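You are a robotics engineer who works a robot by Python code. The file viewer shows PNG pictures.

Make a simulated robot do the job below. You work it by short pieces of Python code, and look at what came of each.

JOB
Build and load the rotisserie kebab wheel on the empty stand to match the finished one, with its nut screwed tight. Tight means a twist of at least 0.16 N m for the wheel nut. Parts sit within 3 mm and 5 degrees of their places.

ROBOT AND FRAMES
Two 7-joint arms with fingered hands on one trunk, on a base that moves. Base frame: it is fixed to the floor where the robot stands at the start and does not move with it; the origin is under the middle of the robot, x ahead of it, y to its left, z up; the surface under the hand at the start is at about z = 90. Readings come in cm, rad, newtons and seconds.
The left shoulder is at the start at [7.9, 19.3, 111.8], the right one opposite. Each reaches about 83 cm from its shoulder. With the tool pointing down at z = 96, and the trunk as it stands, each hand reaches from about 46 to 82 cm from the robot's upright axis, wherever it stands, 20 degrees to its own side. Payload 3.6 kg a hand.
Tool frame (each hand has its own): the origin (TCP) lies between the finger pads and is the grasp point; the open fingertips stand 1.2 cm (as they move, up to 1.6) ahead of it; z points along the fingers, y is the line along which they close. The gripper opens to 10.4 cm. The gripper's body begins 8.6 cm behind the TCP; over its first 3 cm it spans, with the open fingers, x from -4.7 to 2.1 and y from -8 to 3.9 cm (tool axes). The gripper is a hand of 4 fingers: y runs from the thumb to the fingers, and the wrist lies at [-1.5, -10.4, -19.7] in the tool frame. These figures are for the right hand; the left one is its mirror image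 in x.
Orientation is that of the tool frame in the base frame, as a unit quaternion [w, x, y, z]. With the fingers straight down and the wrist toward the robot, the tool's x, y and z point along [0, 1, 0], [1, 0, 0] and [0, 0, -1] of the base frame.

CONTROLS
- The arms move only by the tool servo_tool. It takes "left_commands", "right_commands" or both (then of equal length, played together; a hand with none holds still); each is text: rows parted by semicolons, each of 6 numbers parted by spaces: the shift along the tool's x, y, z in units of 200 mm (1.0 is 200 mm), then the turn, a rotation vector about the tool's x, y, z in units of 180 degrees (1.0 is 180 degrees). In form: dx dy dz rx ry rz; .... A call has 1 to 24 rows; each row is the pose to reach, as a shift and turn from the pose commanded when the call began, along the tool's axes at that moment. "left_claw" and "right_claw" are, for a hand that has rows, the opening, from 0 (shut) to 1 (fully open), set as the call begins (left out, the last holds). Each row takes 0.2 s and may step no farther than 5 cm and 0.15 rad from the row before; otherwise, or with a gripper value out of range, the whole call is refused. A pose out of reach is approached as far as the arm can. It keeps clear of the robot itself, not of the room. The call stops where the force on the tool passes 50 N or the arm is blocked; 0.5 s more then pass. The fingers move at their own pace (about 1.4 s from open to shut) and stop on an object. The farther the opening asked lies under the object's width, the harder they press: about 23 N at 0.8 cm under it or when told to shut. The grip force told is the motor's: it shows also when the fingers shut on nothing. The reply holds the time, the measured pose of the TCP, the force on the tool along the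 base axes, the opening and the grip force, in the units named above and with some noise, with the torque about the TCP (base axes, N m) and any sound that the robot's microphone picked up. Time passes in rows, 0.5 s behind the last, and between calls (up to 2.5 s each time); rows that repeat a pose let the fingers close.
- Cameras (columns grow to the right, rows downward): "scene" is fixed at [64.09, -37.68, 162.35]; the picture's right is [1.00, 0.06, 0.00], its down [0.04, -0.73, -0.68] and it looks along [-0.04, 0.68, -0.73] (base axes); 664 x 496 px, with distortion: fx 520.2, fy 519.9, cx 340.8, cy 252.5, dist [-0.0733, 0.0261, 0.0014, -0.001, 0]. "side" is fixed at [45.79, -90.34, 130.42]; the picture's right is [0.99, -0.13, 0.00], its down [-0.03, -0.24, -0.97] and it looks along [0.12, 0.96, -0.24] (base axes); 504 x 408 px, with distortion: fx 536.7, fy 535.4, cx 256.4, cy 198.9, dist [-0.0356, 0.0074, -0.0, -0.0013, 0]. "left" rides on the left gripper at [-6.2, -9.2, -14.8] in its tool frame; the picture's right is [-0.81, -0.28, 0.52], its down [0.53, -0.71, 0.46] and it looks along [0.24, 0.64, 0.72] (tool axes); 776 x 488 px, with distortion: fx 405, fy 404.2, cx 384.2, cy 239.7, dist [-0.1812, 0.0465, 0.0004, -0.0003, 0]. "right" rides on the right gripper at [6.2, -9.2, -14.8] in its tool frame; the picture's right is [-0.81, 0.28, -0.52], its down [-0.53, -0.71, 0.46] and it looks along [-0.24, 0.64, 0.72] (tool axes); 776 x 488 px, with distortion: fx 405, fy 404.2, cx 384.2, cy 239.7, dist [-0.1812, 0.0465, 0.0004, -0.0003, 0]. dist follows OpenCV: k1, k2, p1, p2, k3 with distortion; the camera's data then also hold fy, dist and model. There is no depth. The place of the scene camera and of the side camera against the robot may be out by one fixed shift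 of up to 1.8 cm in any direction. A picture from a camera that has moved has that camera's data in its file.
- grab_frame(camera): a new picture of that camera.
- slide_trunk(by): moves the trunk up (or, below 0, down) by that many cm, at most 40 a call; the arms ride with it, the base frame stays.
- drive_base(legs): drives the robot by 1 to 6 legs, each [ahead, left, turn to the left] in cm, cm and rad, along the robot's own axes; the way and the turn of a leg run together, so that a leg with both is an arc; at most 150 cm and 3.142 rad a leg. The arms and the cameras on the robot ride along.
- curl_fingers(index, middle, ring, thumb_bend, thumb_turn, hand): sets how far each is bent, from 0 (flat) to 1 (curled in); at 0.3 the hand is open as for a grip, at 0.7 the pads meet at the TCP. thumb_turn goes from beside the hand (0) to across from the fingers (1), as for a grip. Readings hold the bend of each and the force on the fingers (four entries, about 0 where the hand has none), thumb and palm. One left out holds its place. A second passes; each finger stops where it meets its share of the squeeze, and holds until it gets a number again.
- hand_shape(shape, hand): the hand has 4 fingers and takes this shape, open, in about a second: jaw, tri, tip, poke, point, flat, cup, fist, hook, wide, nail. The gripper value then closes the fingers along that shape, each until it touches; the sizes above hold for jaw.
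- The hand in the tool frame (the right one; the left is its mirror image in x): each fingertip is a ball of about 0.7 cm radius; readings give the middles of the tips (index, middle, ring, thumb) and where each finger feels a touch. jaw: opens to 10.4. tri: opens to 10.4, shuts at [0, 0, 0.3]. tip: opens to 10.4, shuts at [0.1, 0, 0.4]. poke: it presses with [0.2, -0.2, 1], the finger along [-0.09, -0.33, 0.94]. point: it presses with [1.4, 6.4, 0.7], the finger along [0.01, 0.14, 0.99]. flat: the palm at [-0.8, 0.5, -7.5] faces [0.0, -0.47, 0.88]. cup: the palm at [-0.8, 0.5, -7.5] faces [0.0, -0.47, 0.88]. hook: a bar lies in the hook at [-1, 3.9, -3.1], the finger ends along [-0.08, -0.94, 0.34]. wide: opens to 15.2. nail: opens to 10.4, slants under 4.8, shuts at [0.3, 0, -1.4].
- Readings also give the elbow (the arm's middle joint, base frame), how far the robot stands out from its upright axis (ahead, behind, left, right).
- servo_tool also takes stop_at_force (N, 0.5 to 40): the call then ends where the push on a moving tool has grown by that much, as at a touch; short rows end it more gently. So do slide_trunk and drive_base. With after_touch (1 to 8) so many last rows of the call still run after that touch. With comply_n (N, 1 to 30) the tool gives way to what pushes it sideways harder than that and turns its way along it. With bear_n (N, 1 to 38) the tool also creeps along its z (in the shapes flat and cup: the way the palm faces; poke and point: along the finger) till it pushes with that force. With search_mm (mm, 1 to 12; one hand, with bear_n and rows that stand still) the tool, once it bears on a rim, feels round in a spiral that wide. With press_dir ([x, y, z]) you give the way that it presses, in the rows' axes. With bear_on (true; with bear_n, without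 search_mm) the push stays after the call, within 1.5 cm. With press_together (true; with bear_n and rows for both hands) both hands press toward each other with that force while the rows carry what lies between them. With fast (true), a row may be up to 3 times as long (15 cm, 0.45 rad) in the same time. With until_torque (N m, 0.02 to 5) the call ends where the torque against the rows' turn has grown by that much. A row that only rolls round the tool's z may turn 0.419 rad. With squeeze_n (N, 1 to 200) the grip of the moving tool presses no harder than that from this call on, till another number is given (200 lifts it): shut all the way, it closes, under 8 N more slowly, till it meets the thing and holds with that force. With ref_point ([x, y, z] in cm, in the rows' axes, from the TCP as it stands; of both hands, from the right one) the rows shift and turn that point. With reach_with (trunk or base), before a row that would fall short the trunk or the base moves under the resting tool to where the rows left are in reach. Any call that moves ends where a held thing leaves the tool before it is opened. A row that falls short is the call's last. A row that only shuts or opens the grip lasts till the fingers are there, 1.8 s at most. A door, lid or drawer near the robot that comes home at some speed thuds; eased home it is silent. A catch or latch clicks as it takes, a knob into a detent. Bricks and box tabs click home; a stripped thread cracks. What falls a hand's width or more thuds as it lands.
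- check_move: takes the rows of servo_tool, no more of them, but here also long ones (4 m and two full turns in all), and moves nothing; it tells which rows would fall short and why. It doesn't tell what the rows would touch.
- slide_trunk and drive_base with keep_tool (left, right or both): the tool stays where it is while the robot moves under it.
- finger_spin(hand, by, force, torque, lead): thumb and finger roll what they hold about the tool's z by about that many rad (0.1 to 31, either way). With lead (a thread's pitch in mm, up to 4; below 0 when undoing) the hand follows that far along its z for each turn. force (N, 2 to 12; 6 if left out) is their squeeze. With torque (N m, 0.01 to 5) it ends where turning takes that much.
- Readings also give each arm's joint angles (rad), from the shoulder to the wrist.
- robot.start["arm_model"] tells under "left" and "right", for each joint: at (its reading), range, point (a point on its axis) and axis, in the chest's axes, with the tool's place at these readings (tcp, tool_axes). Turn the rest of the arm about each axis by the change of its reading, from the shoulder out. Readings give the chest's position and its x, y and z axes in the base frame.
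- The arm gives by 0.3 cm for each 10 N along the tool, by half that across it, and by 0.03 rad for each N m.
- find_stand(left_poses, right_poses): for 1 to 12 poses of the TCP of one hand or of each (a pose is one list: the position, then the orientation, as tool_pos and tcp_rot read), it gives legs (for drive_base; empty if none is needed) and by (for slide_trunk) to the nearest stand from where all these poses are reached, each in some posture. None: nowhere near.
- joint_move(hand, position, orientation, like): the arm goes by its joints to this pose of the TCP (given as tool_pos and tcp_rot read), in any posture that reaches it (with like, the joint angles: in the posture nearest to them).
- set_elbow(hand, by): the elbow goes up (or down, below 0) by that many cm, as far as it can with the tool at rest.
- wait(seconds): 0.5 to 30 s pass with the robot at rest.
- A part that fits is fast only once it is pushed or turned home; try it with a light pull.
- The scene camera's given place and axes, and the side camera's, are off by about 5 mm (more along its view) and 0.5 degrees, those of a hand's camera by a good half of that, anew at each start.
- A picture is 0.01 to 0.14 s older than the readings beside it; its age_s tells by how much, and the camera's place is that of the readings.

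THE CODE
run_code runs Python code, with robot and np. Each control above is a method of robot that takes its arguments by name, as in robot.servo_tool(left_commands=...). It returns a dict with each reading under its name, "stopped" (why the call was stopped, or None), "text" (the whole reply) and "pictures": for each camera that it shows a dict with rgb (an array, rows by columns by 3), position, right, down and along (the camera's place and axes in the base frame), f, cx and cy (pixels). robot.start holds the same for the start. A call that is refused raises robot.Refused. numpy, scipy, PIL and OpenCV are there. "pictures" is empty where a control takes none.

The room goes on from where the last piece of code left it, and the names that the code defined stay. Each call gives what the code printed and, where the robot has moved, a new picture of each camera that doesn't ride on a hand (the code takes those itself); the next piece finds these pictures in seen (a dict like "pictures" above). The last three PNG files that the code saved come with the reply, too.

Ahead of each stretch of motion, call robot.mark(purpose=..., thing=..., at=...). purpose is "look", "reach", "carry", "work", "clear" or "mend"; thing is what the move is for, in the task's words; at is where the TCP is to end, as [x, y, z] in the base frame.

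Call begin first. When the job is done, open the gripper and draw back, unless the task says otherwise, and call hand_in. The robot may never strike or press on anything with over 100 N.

Request:
begin()

```text
The code runs in /workdir/runs/start0.
t: 0.0
left_tool_pos: [39.4, 41.19, 119.1]
left_tcp_rot: [0.0, 0.707, 0.708, 0.0]
left_ft_force: [-0.3, -1.4, -0.3]
left_moment: [0.01, 0.02, 0.0]
left_width: 10.34
left_grip_force: 0.0
left_shape: jaw
left_bend: [0.3, 0.3, 0.3, 0.3, 0.97]
left_finger forces: [0.0, 0.0, 0.0, 0.0, 0.0, 0.0]
left_fingertips: [[-0.55, 5.78, 0.32], [1.15, 5.95, 0.42], [2.82, 6.0, 0.03], [0.02, -5.91, 0.19]]
left_joint angles: [0.696, 1.744, 0.661, 1.815, 1.756, -1.681, 0.351]
left_elbow: [8.8, 49.57, 119.3]
right_tool_pos: [42.01, -0.88, 119.8]
right_tcp_rot: [0.0, 0.707, 0.707, 0.0]
right_ft_force: [-0.7, -0.4, -0.3]
right_moment: [0.0, -0.04, -0.03]
right_width: 10.36
right_grip_force: 0.1
right_shape: jaw
right_bend: [0.3, 0.3, 0.3, 0.3, 0.97]
right_finger forces: [0.0, 0.0, 0.0, 0.0, 0.1, 0.0]
right_fingertips: [[0.63, 5.78, 0.3], [-1.08, 5.86, 0.32], [-2.87, 5.88, -0.01], [0.02, -5.89, 0.19]]
right_joint angles: [2.587, 0.368, -1.094, 1.878, -1.618, 2.011, -1.684]
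right_elbow: [34.18, -28.17, 126.39]
trunk travel left (down, up): [-35.0, 18.6]
robot x, y, heading: [0.08, 0.01, -0.003]
stands out: [49.6, 27.3, 56.2, 34.8]
chest position: [6.17, -0.02, 112.79]
chest axes: [[0.8515, 0.0, -0.5243], [0.0, 1.0, 0.0], [0.5243, 0.0, 0.8515]]
at 0 s; pictures: scene, side
```

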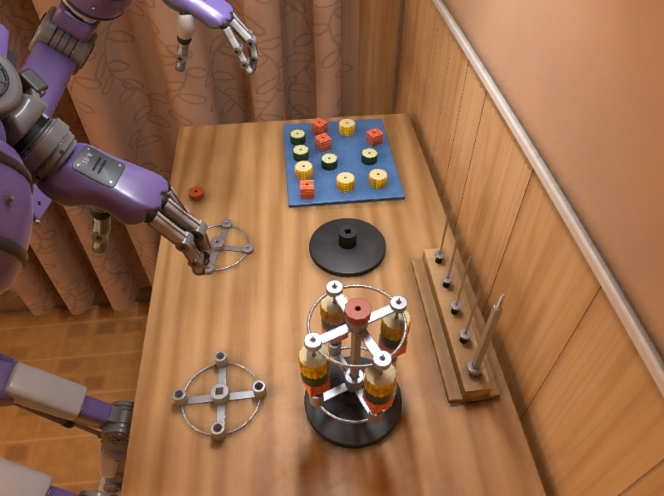

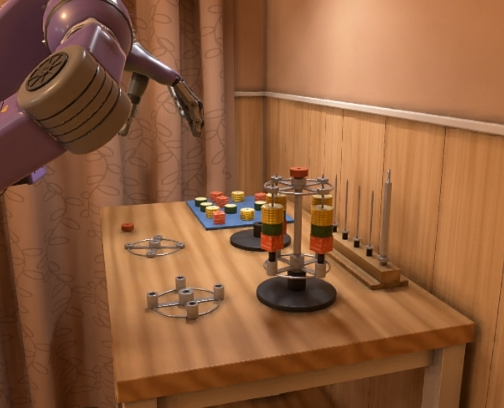

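```python
import cv2, numpy as np, json
from PIL import Image
print(robot.start.keys())
P0=robot.start['pictures']
for k,v in P0.items():
    print(k,{a:(b if a!='rgb' else b.shape) for a,b in v.items()})
def save(img,name,box=None,s=1):
    im=Image.fromarray(img)
    if box: im=im.crop(box)
    if s!=1: im=im.resize((int(im.width*s),int(im.height*s)),Image.LANCZOS)
    im.save(name)
save(P0['scene']['rgb'],'a.png',(280,260,520,460),5)
save(P0['side']['rgb'],'b.png',(230,150,420,320),6)
save(P0['scene']['rgb'],'c.png',(160,100,420,290),5)
print(robot.start['arm_model'])
import os; print(os.getcwd())
```

```text
dict_keys(['stopped', 'text', 't', 'left_tool_pos', 'left_tcp_rot', 'left_ft_force', 'left_moment', 'left_width', 'left_grip_force', 'left_shape', 'left_bend', 'left_finger forces', 'left_fingertips', 'left_joint angles', 'left_elbow', 'right_tool_pos', 'right_tcp_rot', 'right_ft_force', 'right_moment', 'right_width', 'right_grip_force', 'right_shape', 'right_bend', 'right_finger forces', 'right_fingertips', 'right_joint angles', 'right_elbow', 'trunk travel left (down, up)', 'robot x, y, heading', 'stands out', 'chest position', 'chest axes', 'pictures', 'arm_model'])
scene {'position': array([ 64.09, -37.68, 162.35]), 'right': array([0.9982, 0.0593, 0.    ]), 'down': array([ 0.0436, -0.7333, -0.6785]), 'along': array([-0.0403,  0.6773, -0.7346]), 'f': 520.2, 'cx': 340.8, 'cy': 252.5, 'fy': 519.9, 'dist': array([-0.0733,  0.0261,  0.0014, -0.001 ,  0.    ]), 'model': 'radial', 'age_s': 0.081, 'rgb': (496, 664, 3)}
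right {'position': array([ 32.75,   5.26, 134.79]), 'right': array([ 0.2742, -0.8101,  0.5182]), 'down': array([-0.7142, -0.5324, -0.4545]), 'along': array([ 0.644 , -0.2454, -0.7245]), 'f': 405.0, 'cx': 384.2, 'cy': 239.7, 'fy': 404.2, 'dist': array([-0.1812,  0.0465,  0.0004, -0.0003,  0.    ]), 'model': 'radial', 'age_s': 0.034, 'rgb': (488, 776, 3)}
left {'position': array([ 30.32,  34.87, 134.06]), 'right': array([-0.2755, -0.8107, -0.5166]), 'down': array([-0.7126,  0.5329, -0.4562]), 'along': array([ 0.6451,  0.2425, -0.7246]), 'f': 405.0, 'cx': 384.2, 'cy': 239.7, 'fy': 404.2, 'dist': array([-0.1812,  0.0465,  0.0004, -0.0003,  0.    ]), 'model': 'radial', 'age_s': 0.035, 'rgb': (488, 776, 3)}
side {'position': array([ 45.79, -90.34, 130.42]), 'right': array([ 0.9919, -0.1272,  0.    ]), 'down': array([-0.0307, -0.2394, -0.9704]), 'along': array([ 0.1234,  0.9626, -0.2414]), 'f': 536.7, 'cx': 256.4, 'cy': 198.9, 'fy': 535.4, 'dist': array([-0.0356,  0.0074, -0.    , -0.0013,  0.    ]), 'model': 'radial', 'age_s': 0.069, 'rgb': (408, 504, 3)}
{'left': {'at': [0.69639, 1.74428, 0.662, 1.81584, 1.75667, -1.68145, 0.35116], 'range': [[-1.15192, 2.96706], [-0.40143, 2.56563], [-2.56563, 2.56563], [0.03491, 2.51327], [-2.86234, 2.86234], [-2.00713, 2.00713], [-3.00197, 3.00197]], 'point': [[2.0, 12.46, 0.0], [2.0, 19.26, 0.0], [0.96, 28.48, 1.24], [-0.82, 49.68, 6.96], [1.2, 49.24, 16.4], [5.85, 42.55, 34.21], [10.97, 42.55, 32.21]], 'axis': [[0.0, -1.0, 0.0], [0.7672, 0.0, 0.6414], [0.1108, -0.985, -0.1325], [0.9699, 0.1362, -0.2018], [-0.2372, 0.3419, -0.9093], [-0.1253, -0.939, -0.3203], [-0.9312, -0.0001, 0.3644]], 'slides': [False, False, False, False, False, False, False], 'tcp': [25.09, 41.05, 22.89], 'tool_axes': [[0.0, 1.0, 0.0], [0.8514, 0.0, 0.5244], [0.5244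, 0.0, -0.8514]]}, 'right': {'at': [2.58658, 0.36757, -1.09519, 1.87728, -1.61792, 2.00992, -1.68354], 'range': [[-1.15192, 2.96706], [-0.40143, 2.56563], [-2.56563, 2.56563], [0.03491, 2.51327], [-2.86234, 2.86234], [-2.00713, 2.00713], [-3.00197, 3.00197]], 'point': [[2.0, -12.46, 0.0], [2.0, -19.26, 0.0], [6.6, -22.63, 7.42], [16.7, -28.06, 26.24], [14.56, -20.04, 31.2], [7.54, -2.42, 36.09], [12.66, -2.42, 34.08]], 'axis': [[0.0, -1.0, 0.0], [0.8499, 0.0, -0.527], [0.4918, -0.3594, 0.7931], [-0.8423, -0.4273, 0.3286], [-0.3589, 0.8994, 0.2496], [-0.3621, 0.1124, -0.9253], [0.9312, 0.0, -0.3644]], 'slides': [False, False, False, False, False, False, False], 'tcp': [26.77, -0.92, 24.77], 'tool_axes': [[0.0, 1.0, -0.0002], [0.8515, 0.0001, 0.5244], [0.5244, -0.0001, -0.8515]]}}
/workdir/runs/start0
at 0 s; pictures: a.png, b.png, c.png
```

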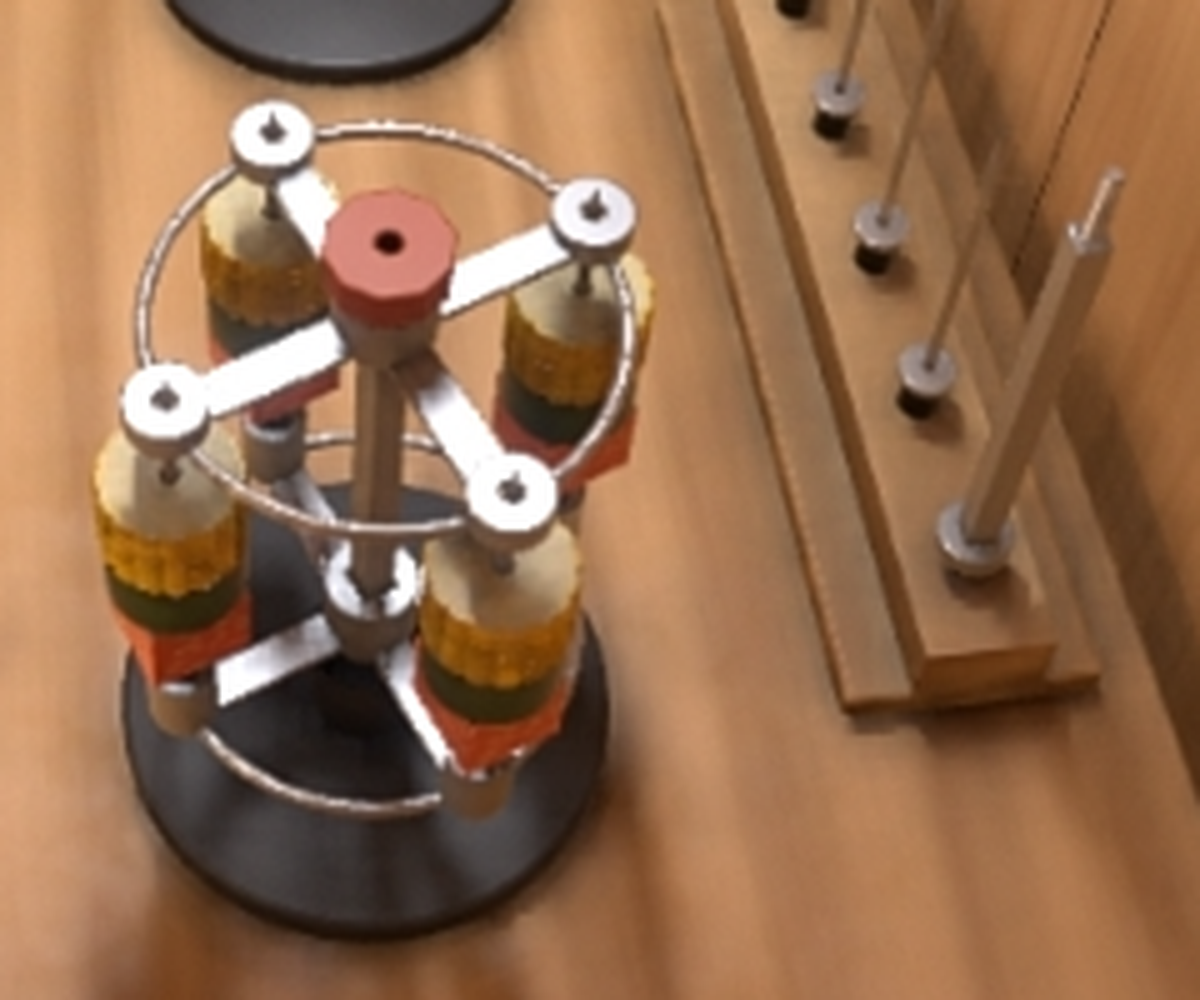

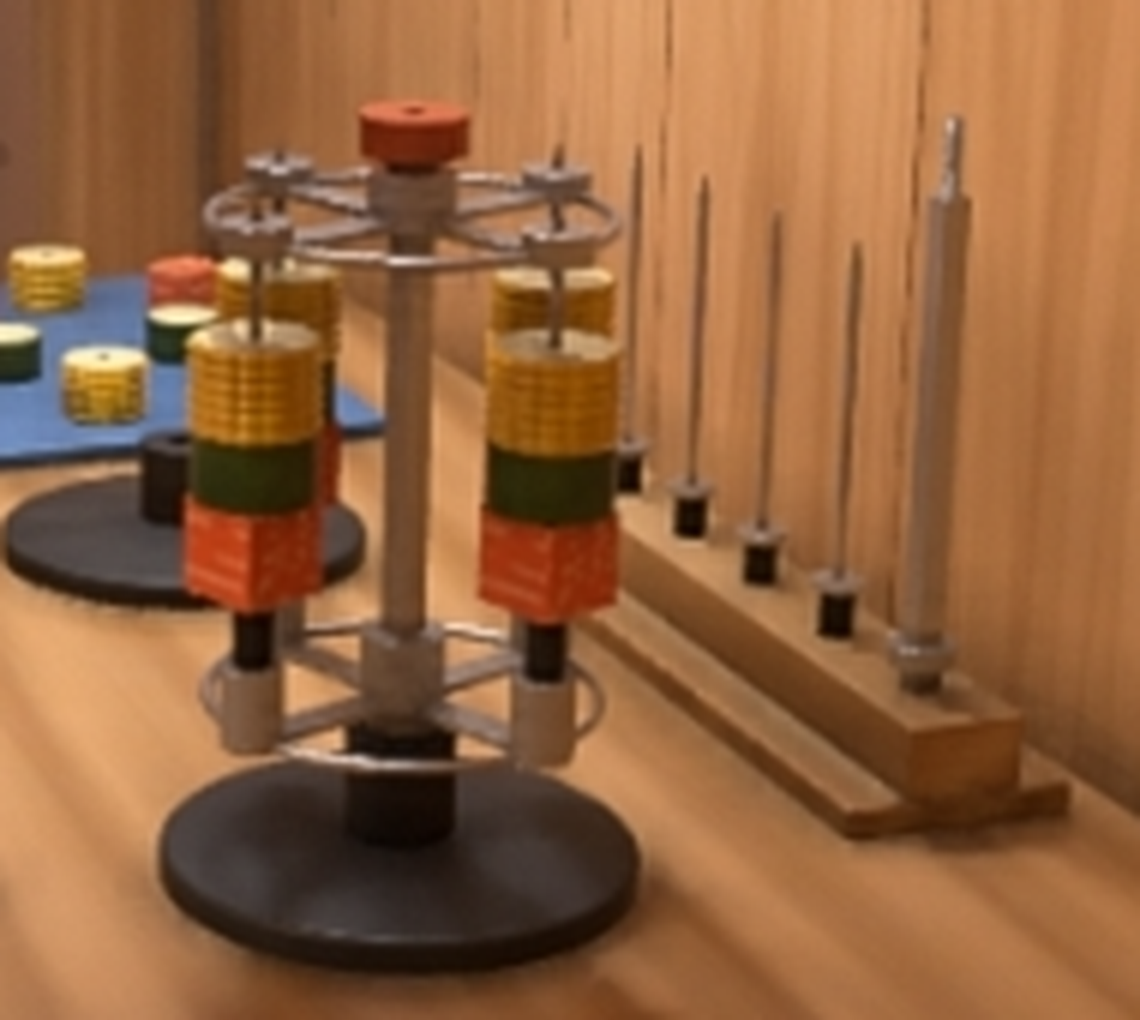

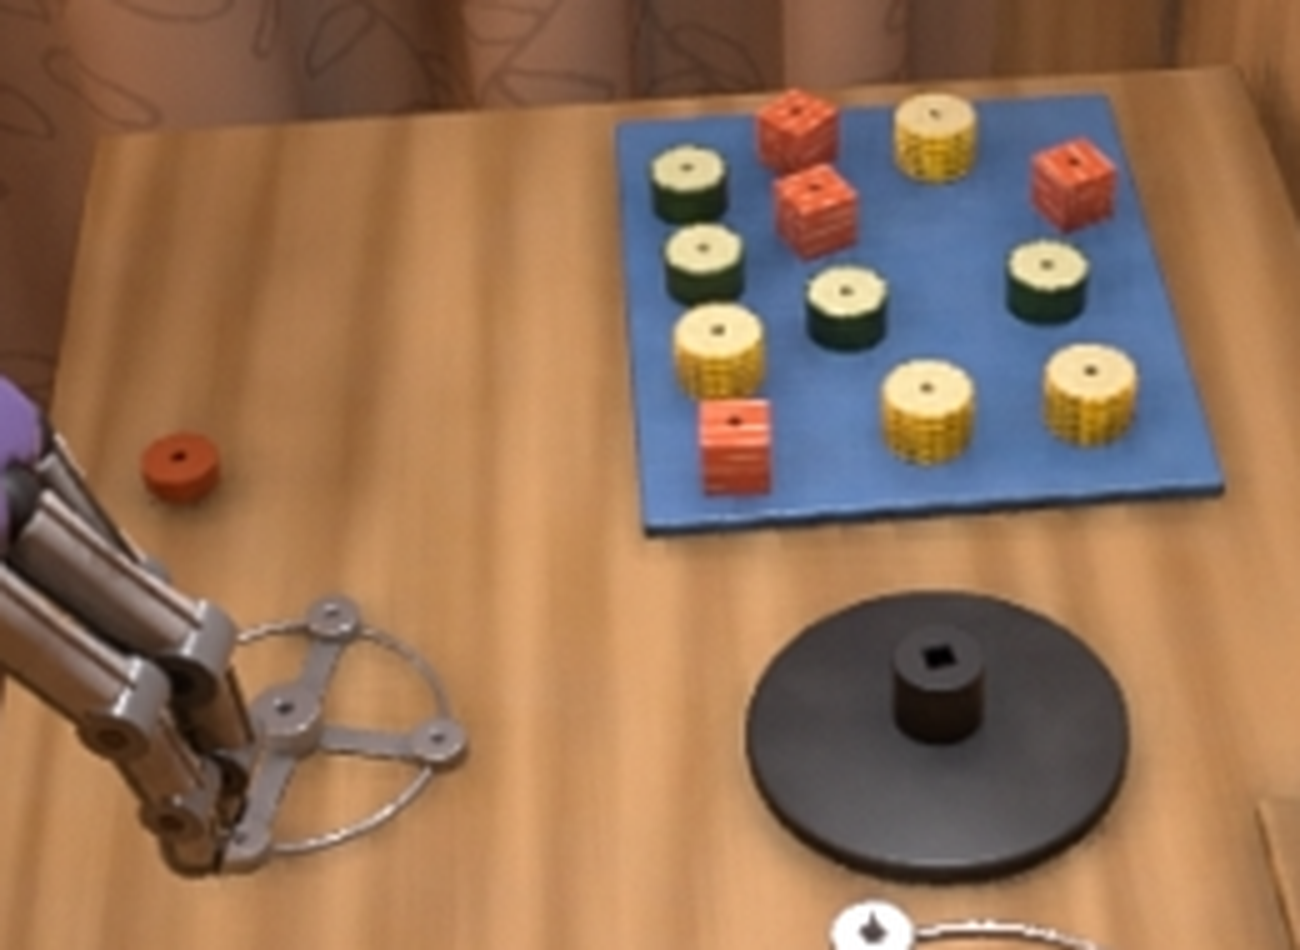

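```python
save(P0['right']['rgb'],'a.png',None,2)
save(P0['left']['rgb'],'b.png',None,2)
save(P0['scene']['rgb'],'c.png',(160,340,280,450),9)
```

```text
at 0 s; pictures: a.png, b.png, c.png
```

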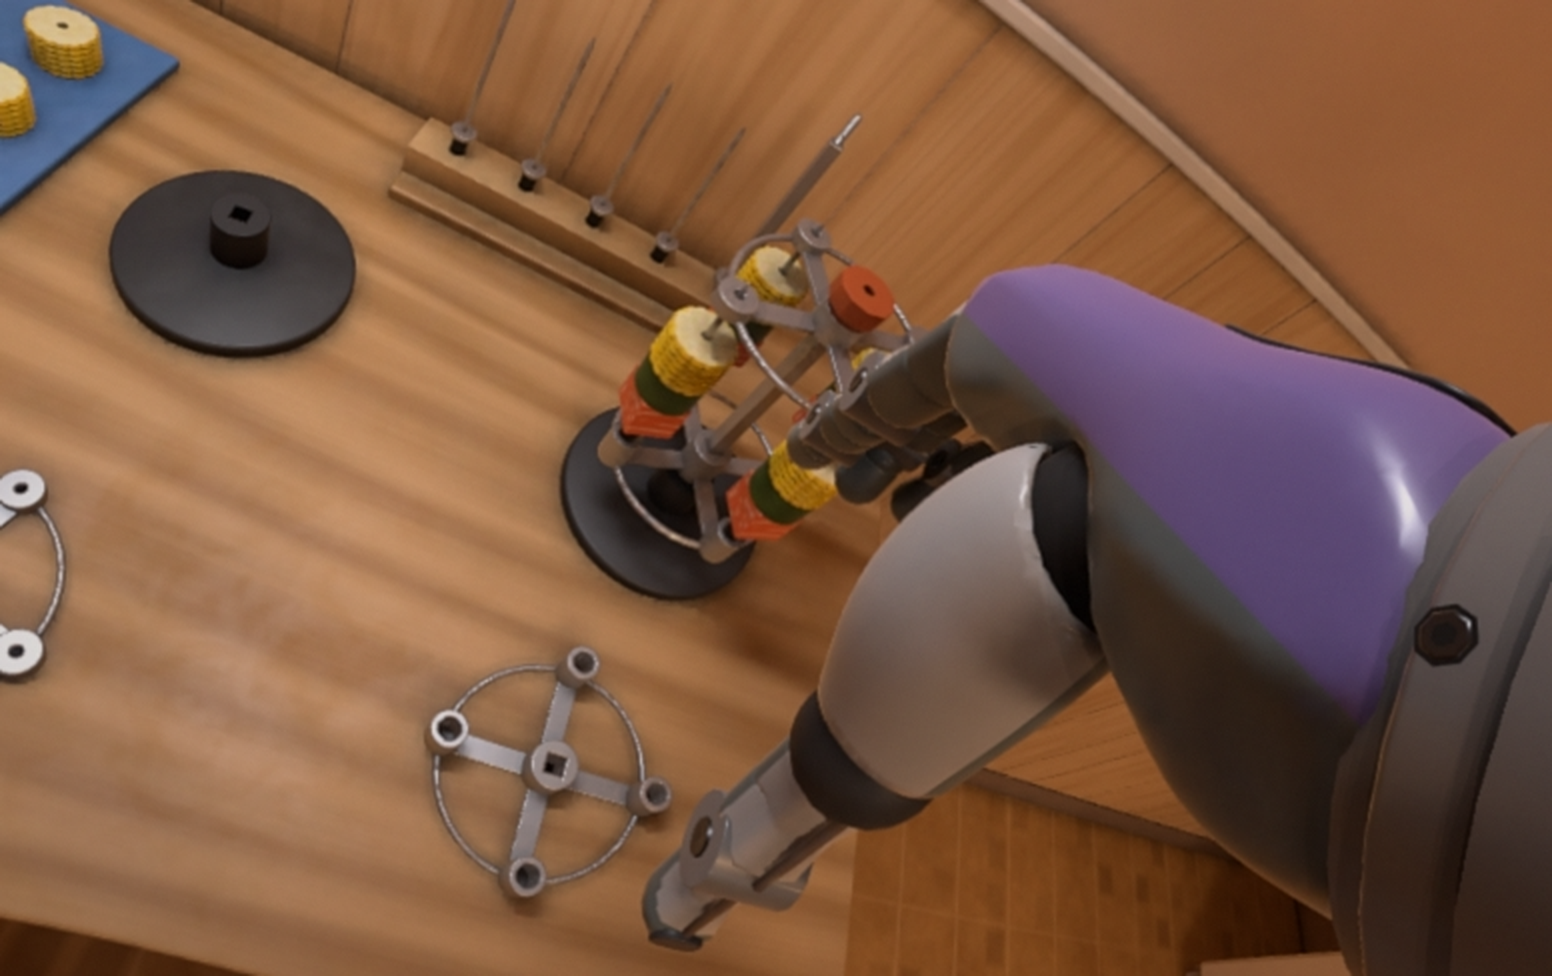

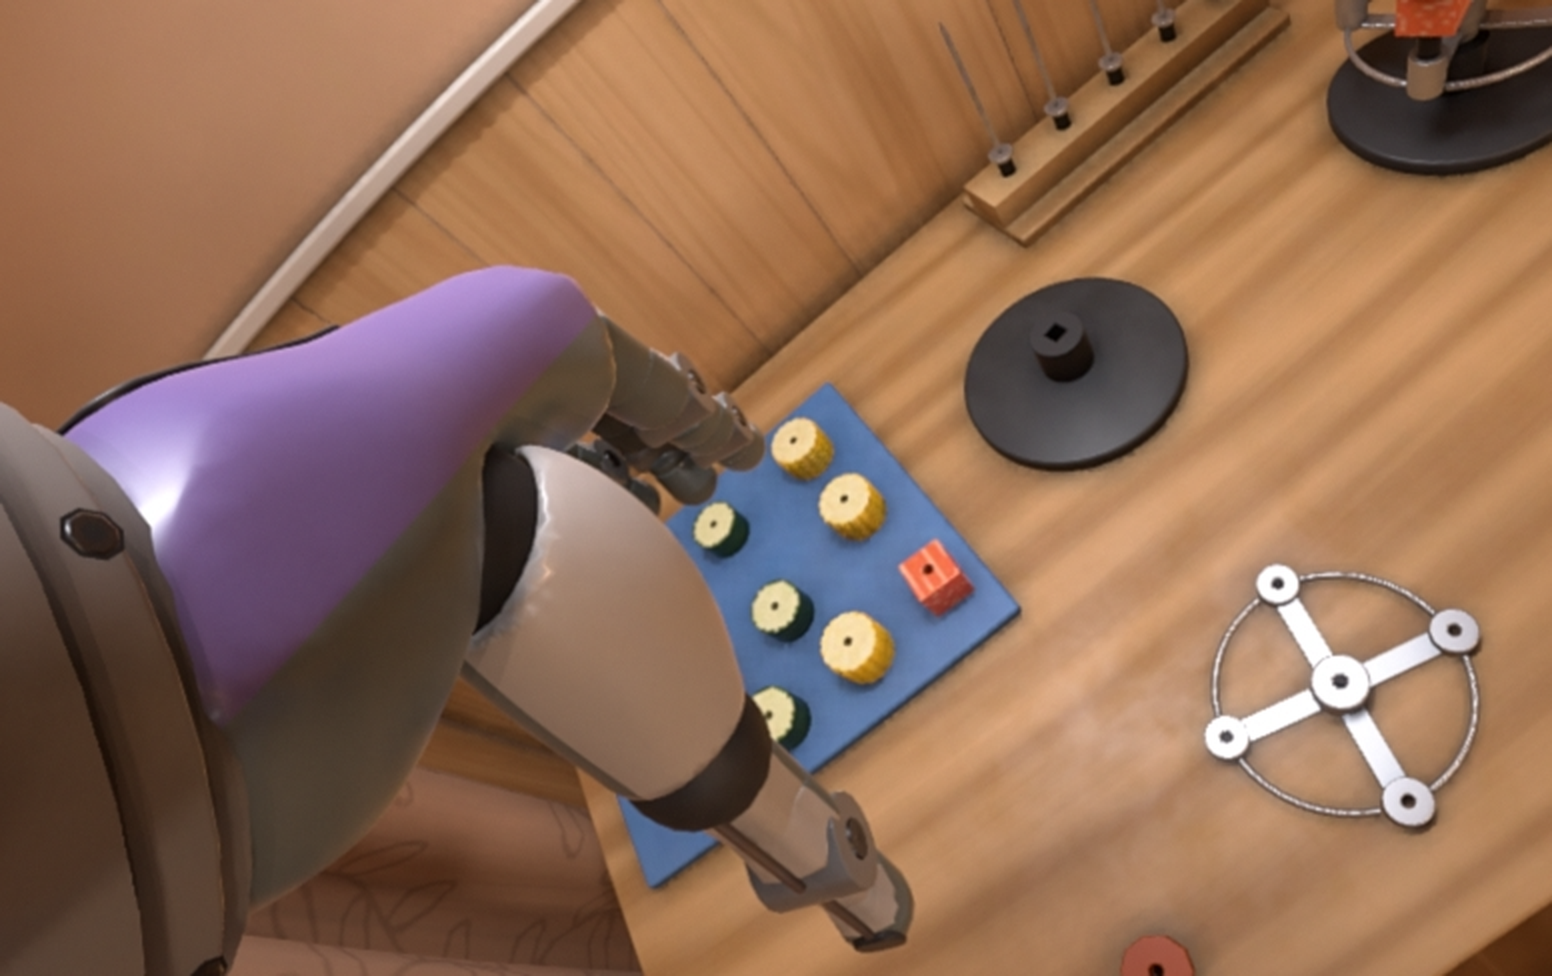

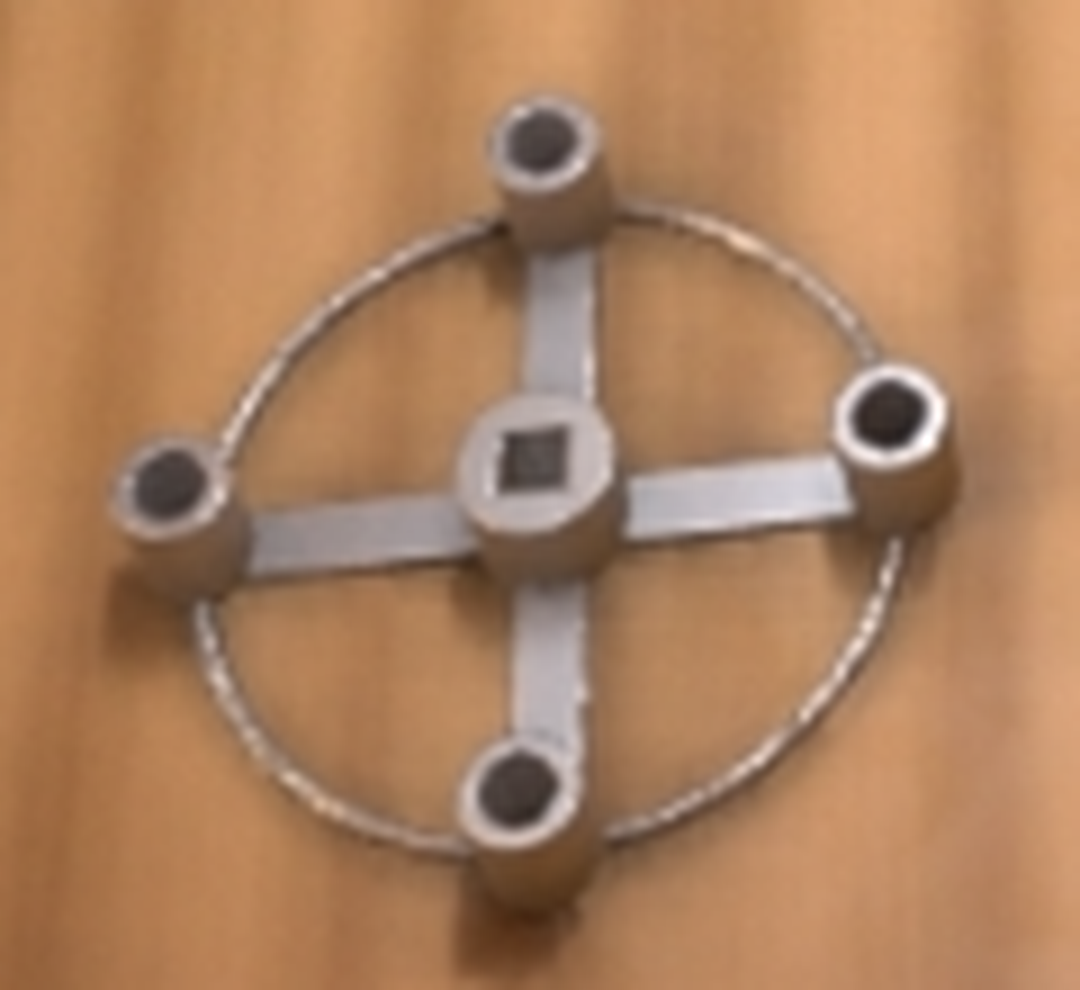

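```python
from scipy.spatial.transform import Rotation as Rot
from scipy.optimize import least_squares
r=robot.grab_frame(camera='scene')
print(r.keys()); print(r['text'][:400]); print(r['pictures'].keys())
def grab(cam,n=4):
    acc=None
    for i in range(n):
        r=robot.grab_frame(camera=cam); p=r['pictures'][cam]
        acc=p['rgb'].astype(float) if acc is None else acc+p['rgb']
    p=dict(p); p['rgb']=np.clip(acc/n+0.5,0,255).astype(np.uint8); p['cam']=cam; p['r']={k:v for k,v in r.items() if k!='pictures'}
    return p
A={c:grab(c,6) for c in ['scene','side','left','right']}
for c in A: print(c,A[c]['position'],A[c]['along'])
from PIL import ImageDraw
def zoom(img,name,box,s=8,pts=None,grid=10,gamma=1.0,lines=None):
    if isinstance(img,dict): img=img['rgb']
    if gamma!=1.0: img=(255*(img/255.)**gamma).astype(np.uint8)
    x0,y0,x1,y1=[int(round(b)) for b in box]
    im=Image.fromarray(img).crop((x0,y0,x1,y1)).resize(((x1-x0)*s,(y1-y0)*s),Image.BICUBIC)
    d=ImageDraw.Draw(im)
    T=lambda u,v:((u-x0+0.5)*s,(v-y0+0.5)*s)
    if grid:
        for u in range(-(-x0//grid)*grid,x1,grid):
            X,_=T(u,0); d.line([(X,0),(X,8)],fill=(0,255,0)); d.text((X+2,8),str(u),fill=(0,255,0))
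        for v in range(-(-y0//grid)*grid,y1,grid):
            _,Y=T(0,v); d.line([(0,Y),(8,Y)],fill=(0,255,0)); d.text((10,Y-5),str(v),fill=(0,255,0))
    if pts is not None:
        for p in pts:
            X,Y=T(p[0],p[1]); d.line([(X-4,Y),(X+4,Y)],fill=(0,255,255)); d.line([(X,Y-4),(X,Y+4)],fill=(0,255,255))
    if lines is not None:
        for L in lines:
            d.line([T(*p) for p in L],fill=(0,255,255))
    if name: im.save(name)
    return im
zoom(A['scene'],'a.png',(415,170,515,400),5)
zoom(A['side'],'b.png',(320,160,415,295),9)
zoom(A['right'],'c.png',(190,0,440,180),6)
```

```text
dict_keys(['stopped', 'text', 'taken', 'pictures'])
taken
dict_keys(['scene'])
scene [ 64.09 -37.68 162.35] [-0.0403  0.6773 -0.7346]
side [ 45.79 -90.34 130.42] [ 0.1234  0.9626 -0.2414]
left [ 30.32  34.87 134.06] [ 0.6451  0.2425 -0.7246]
right [ 32.75   5.26 134.79] [ 0.644  -0.2454 -0.7245]
at 0 s; pictures: a.png, b.png, c.png
```

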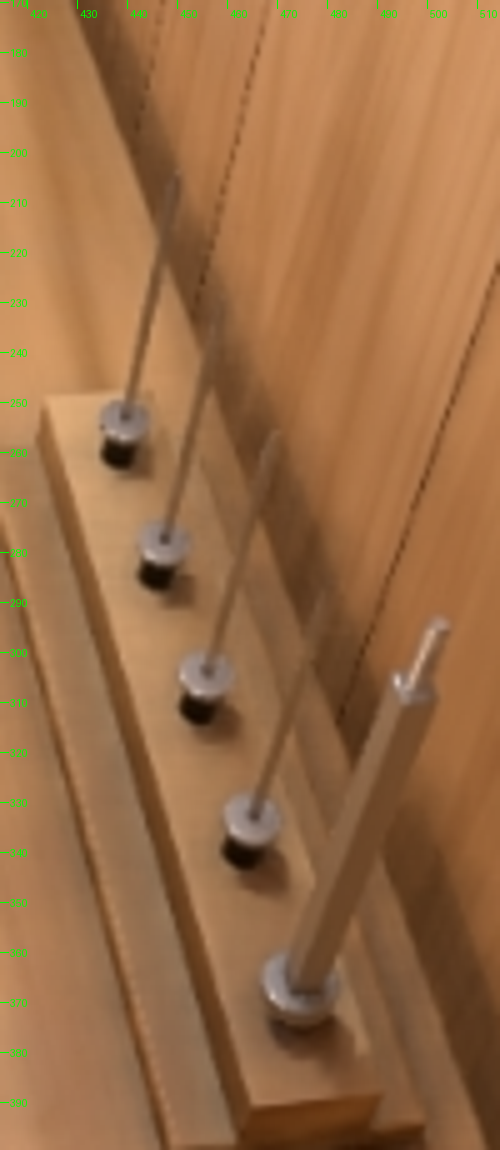

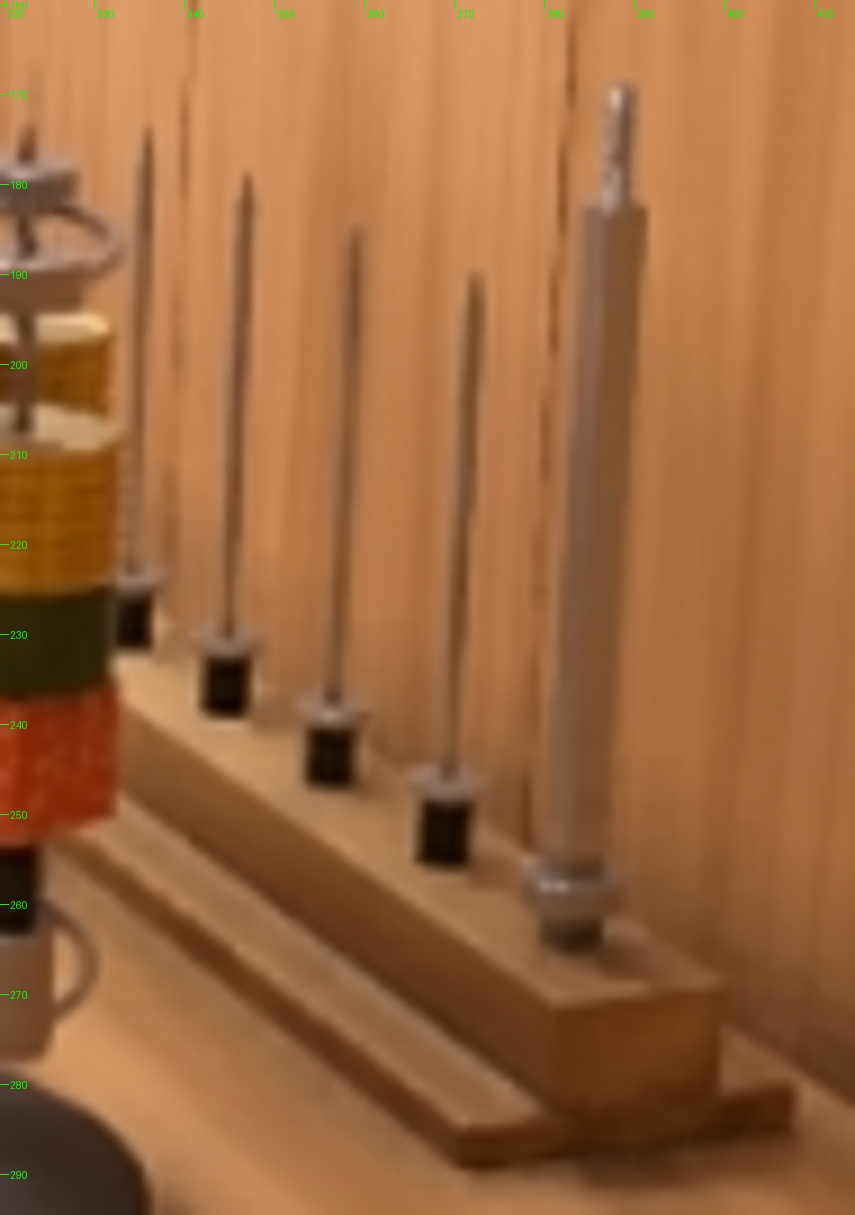

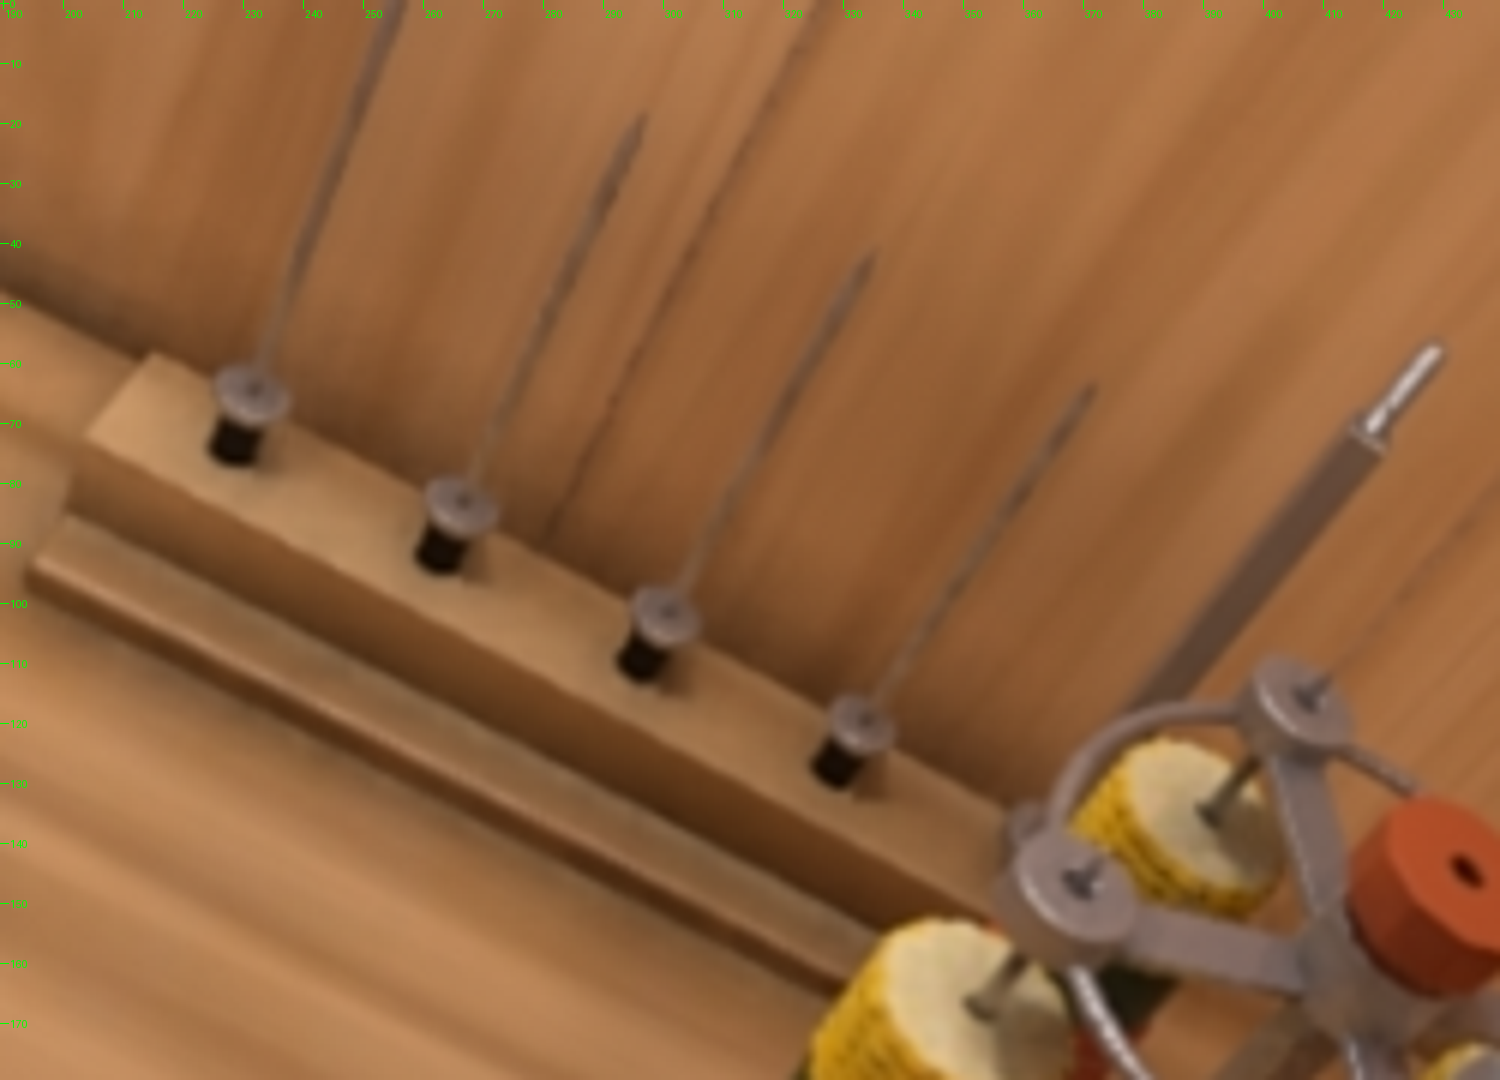

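```python
zoom(A['scene'],'a.png',(275,110,410,280),8)
zoom(A['left'],'b.png',(330,130,600,400),5)
zoom(A['side'],'c.png',(110,180,300,330),8)
```

```text
at 0 s; pictures: a.png, b.png, c.png
```

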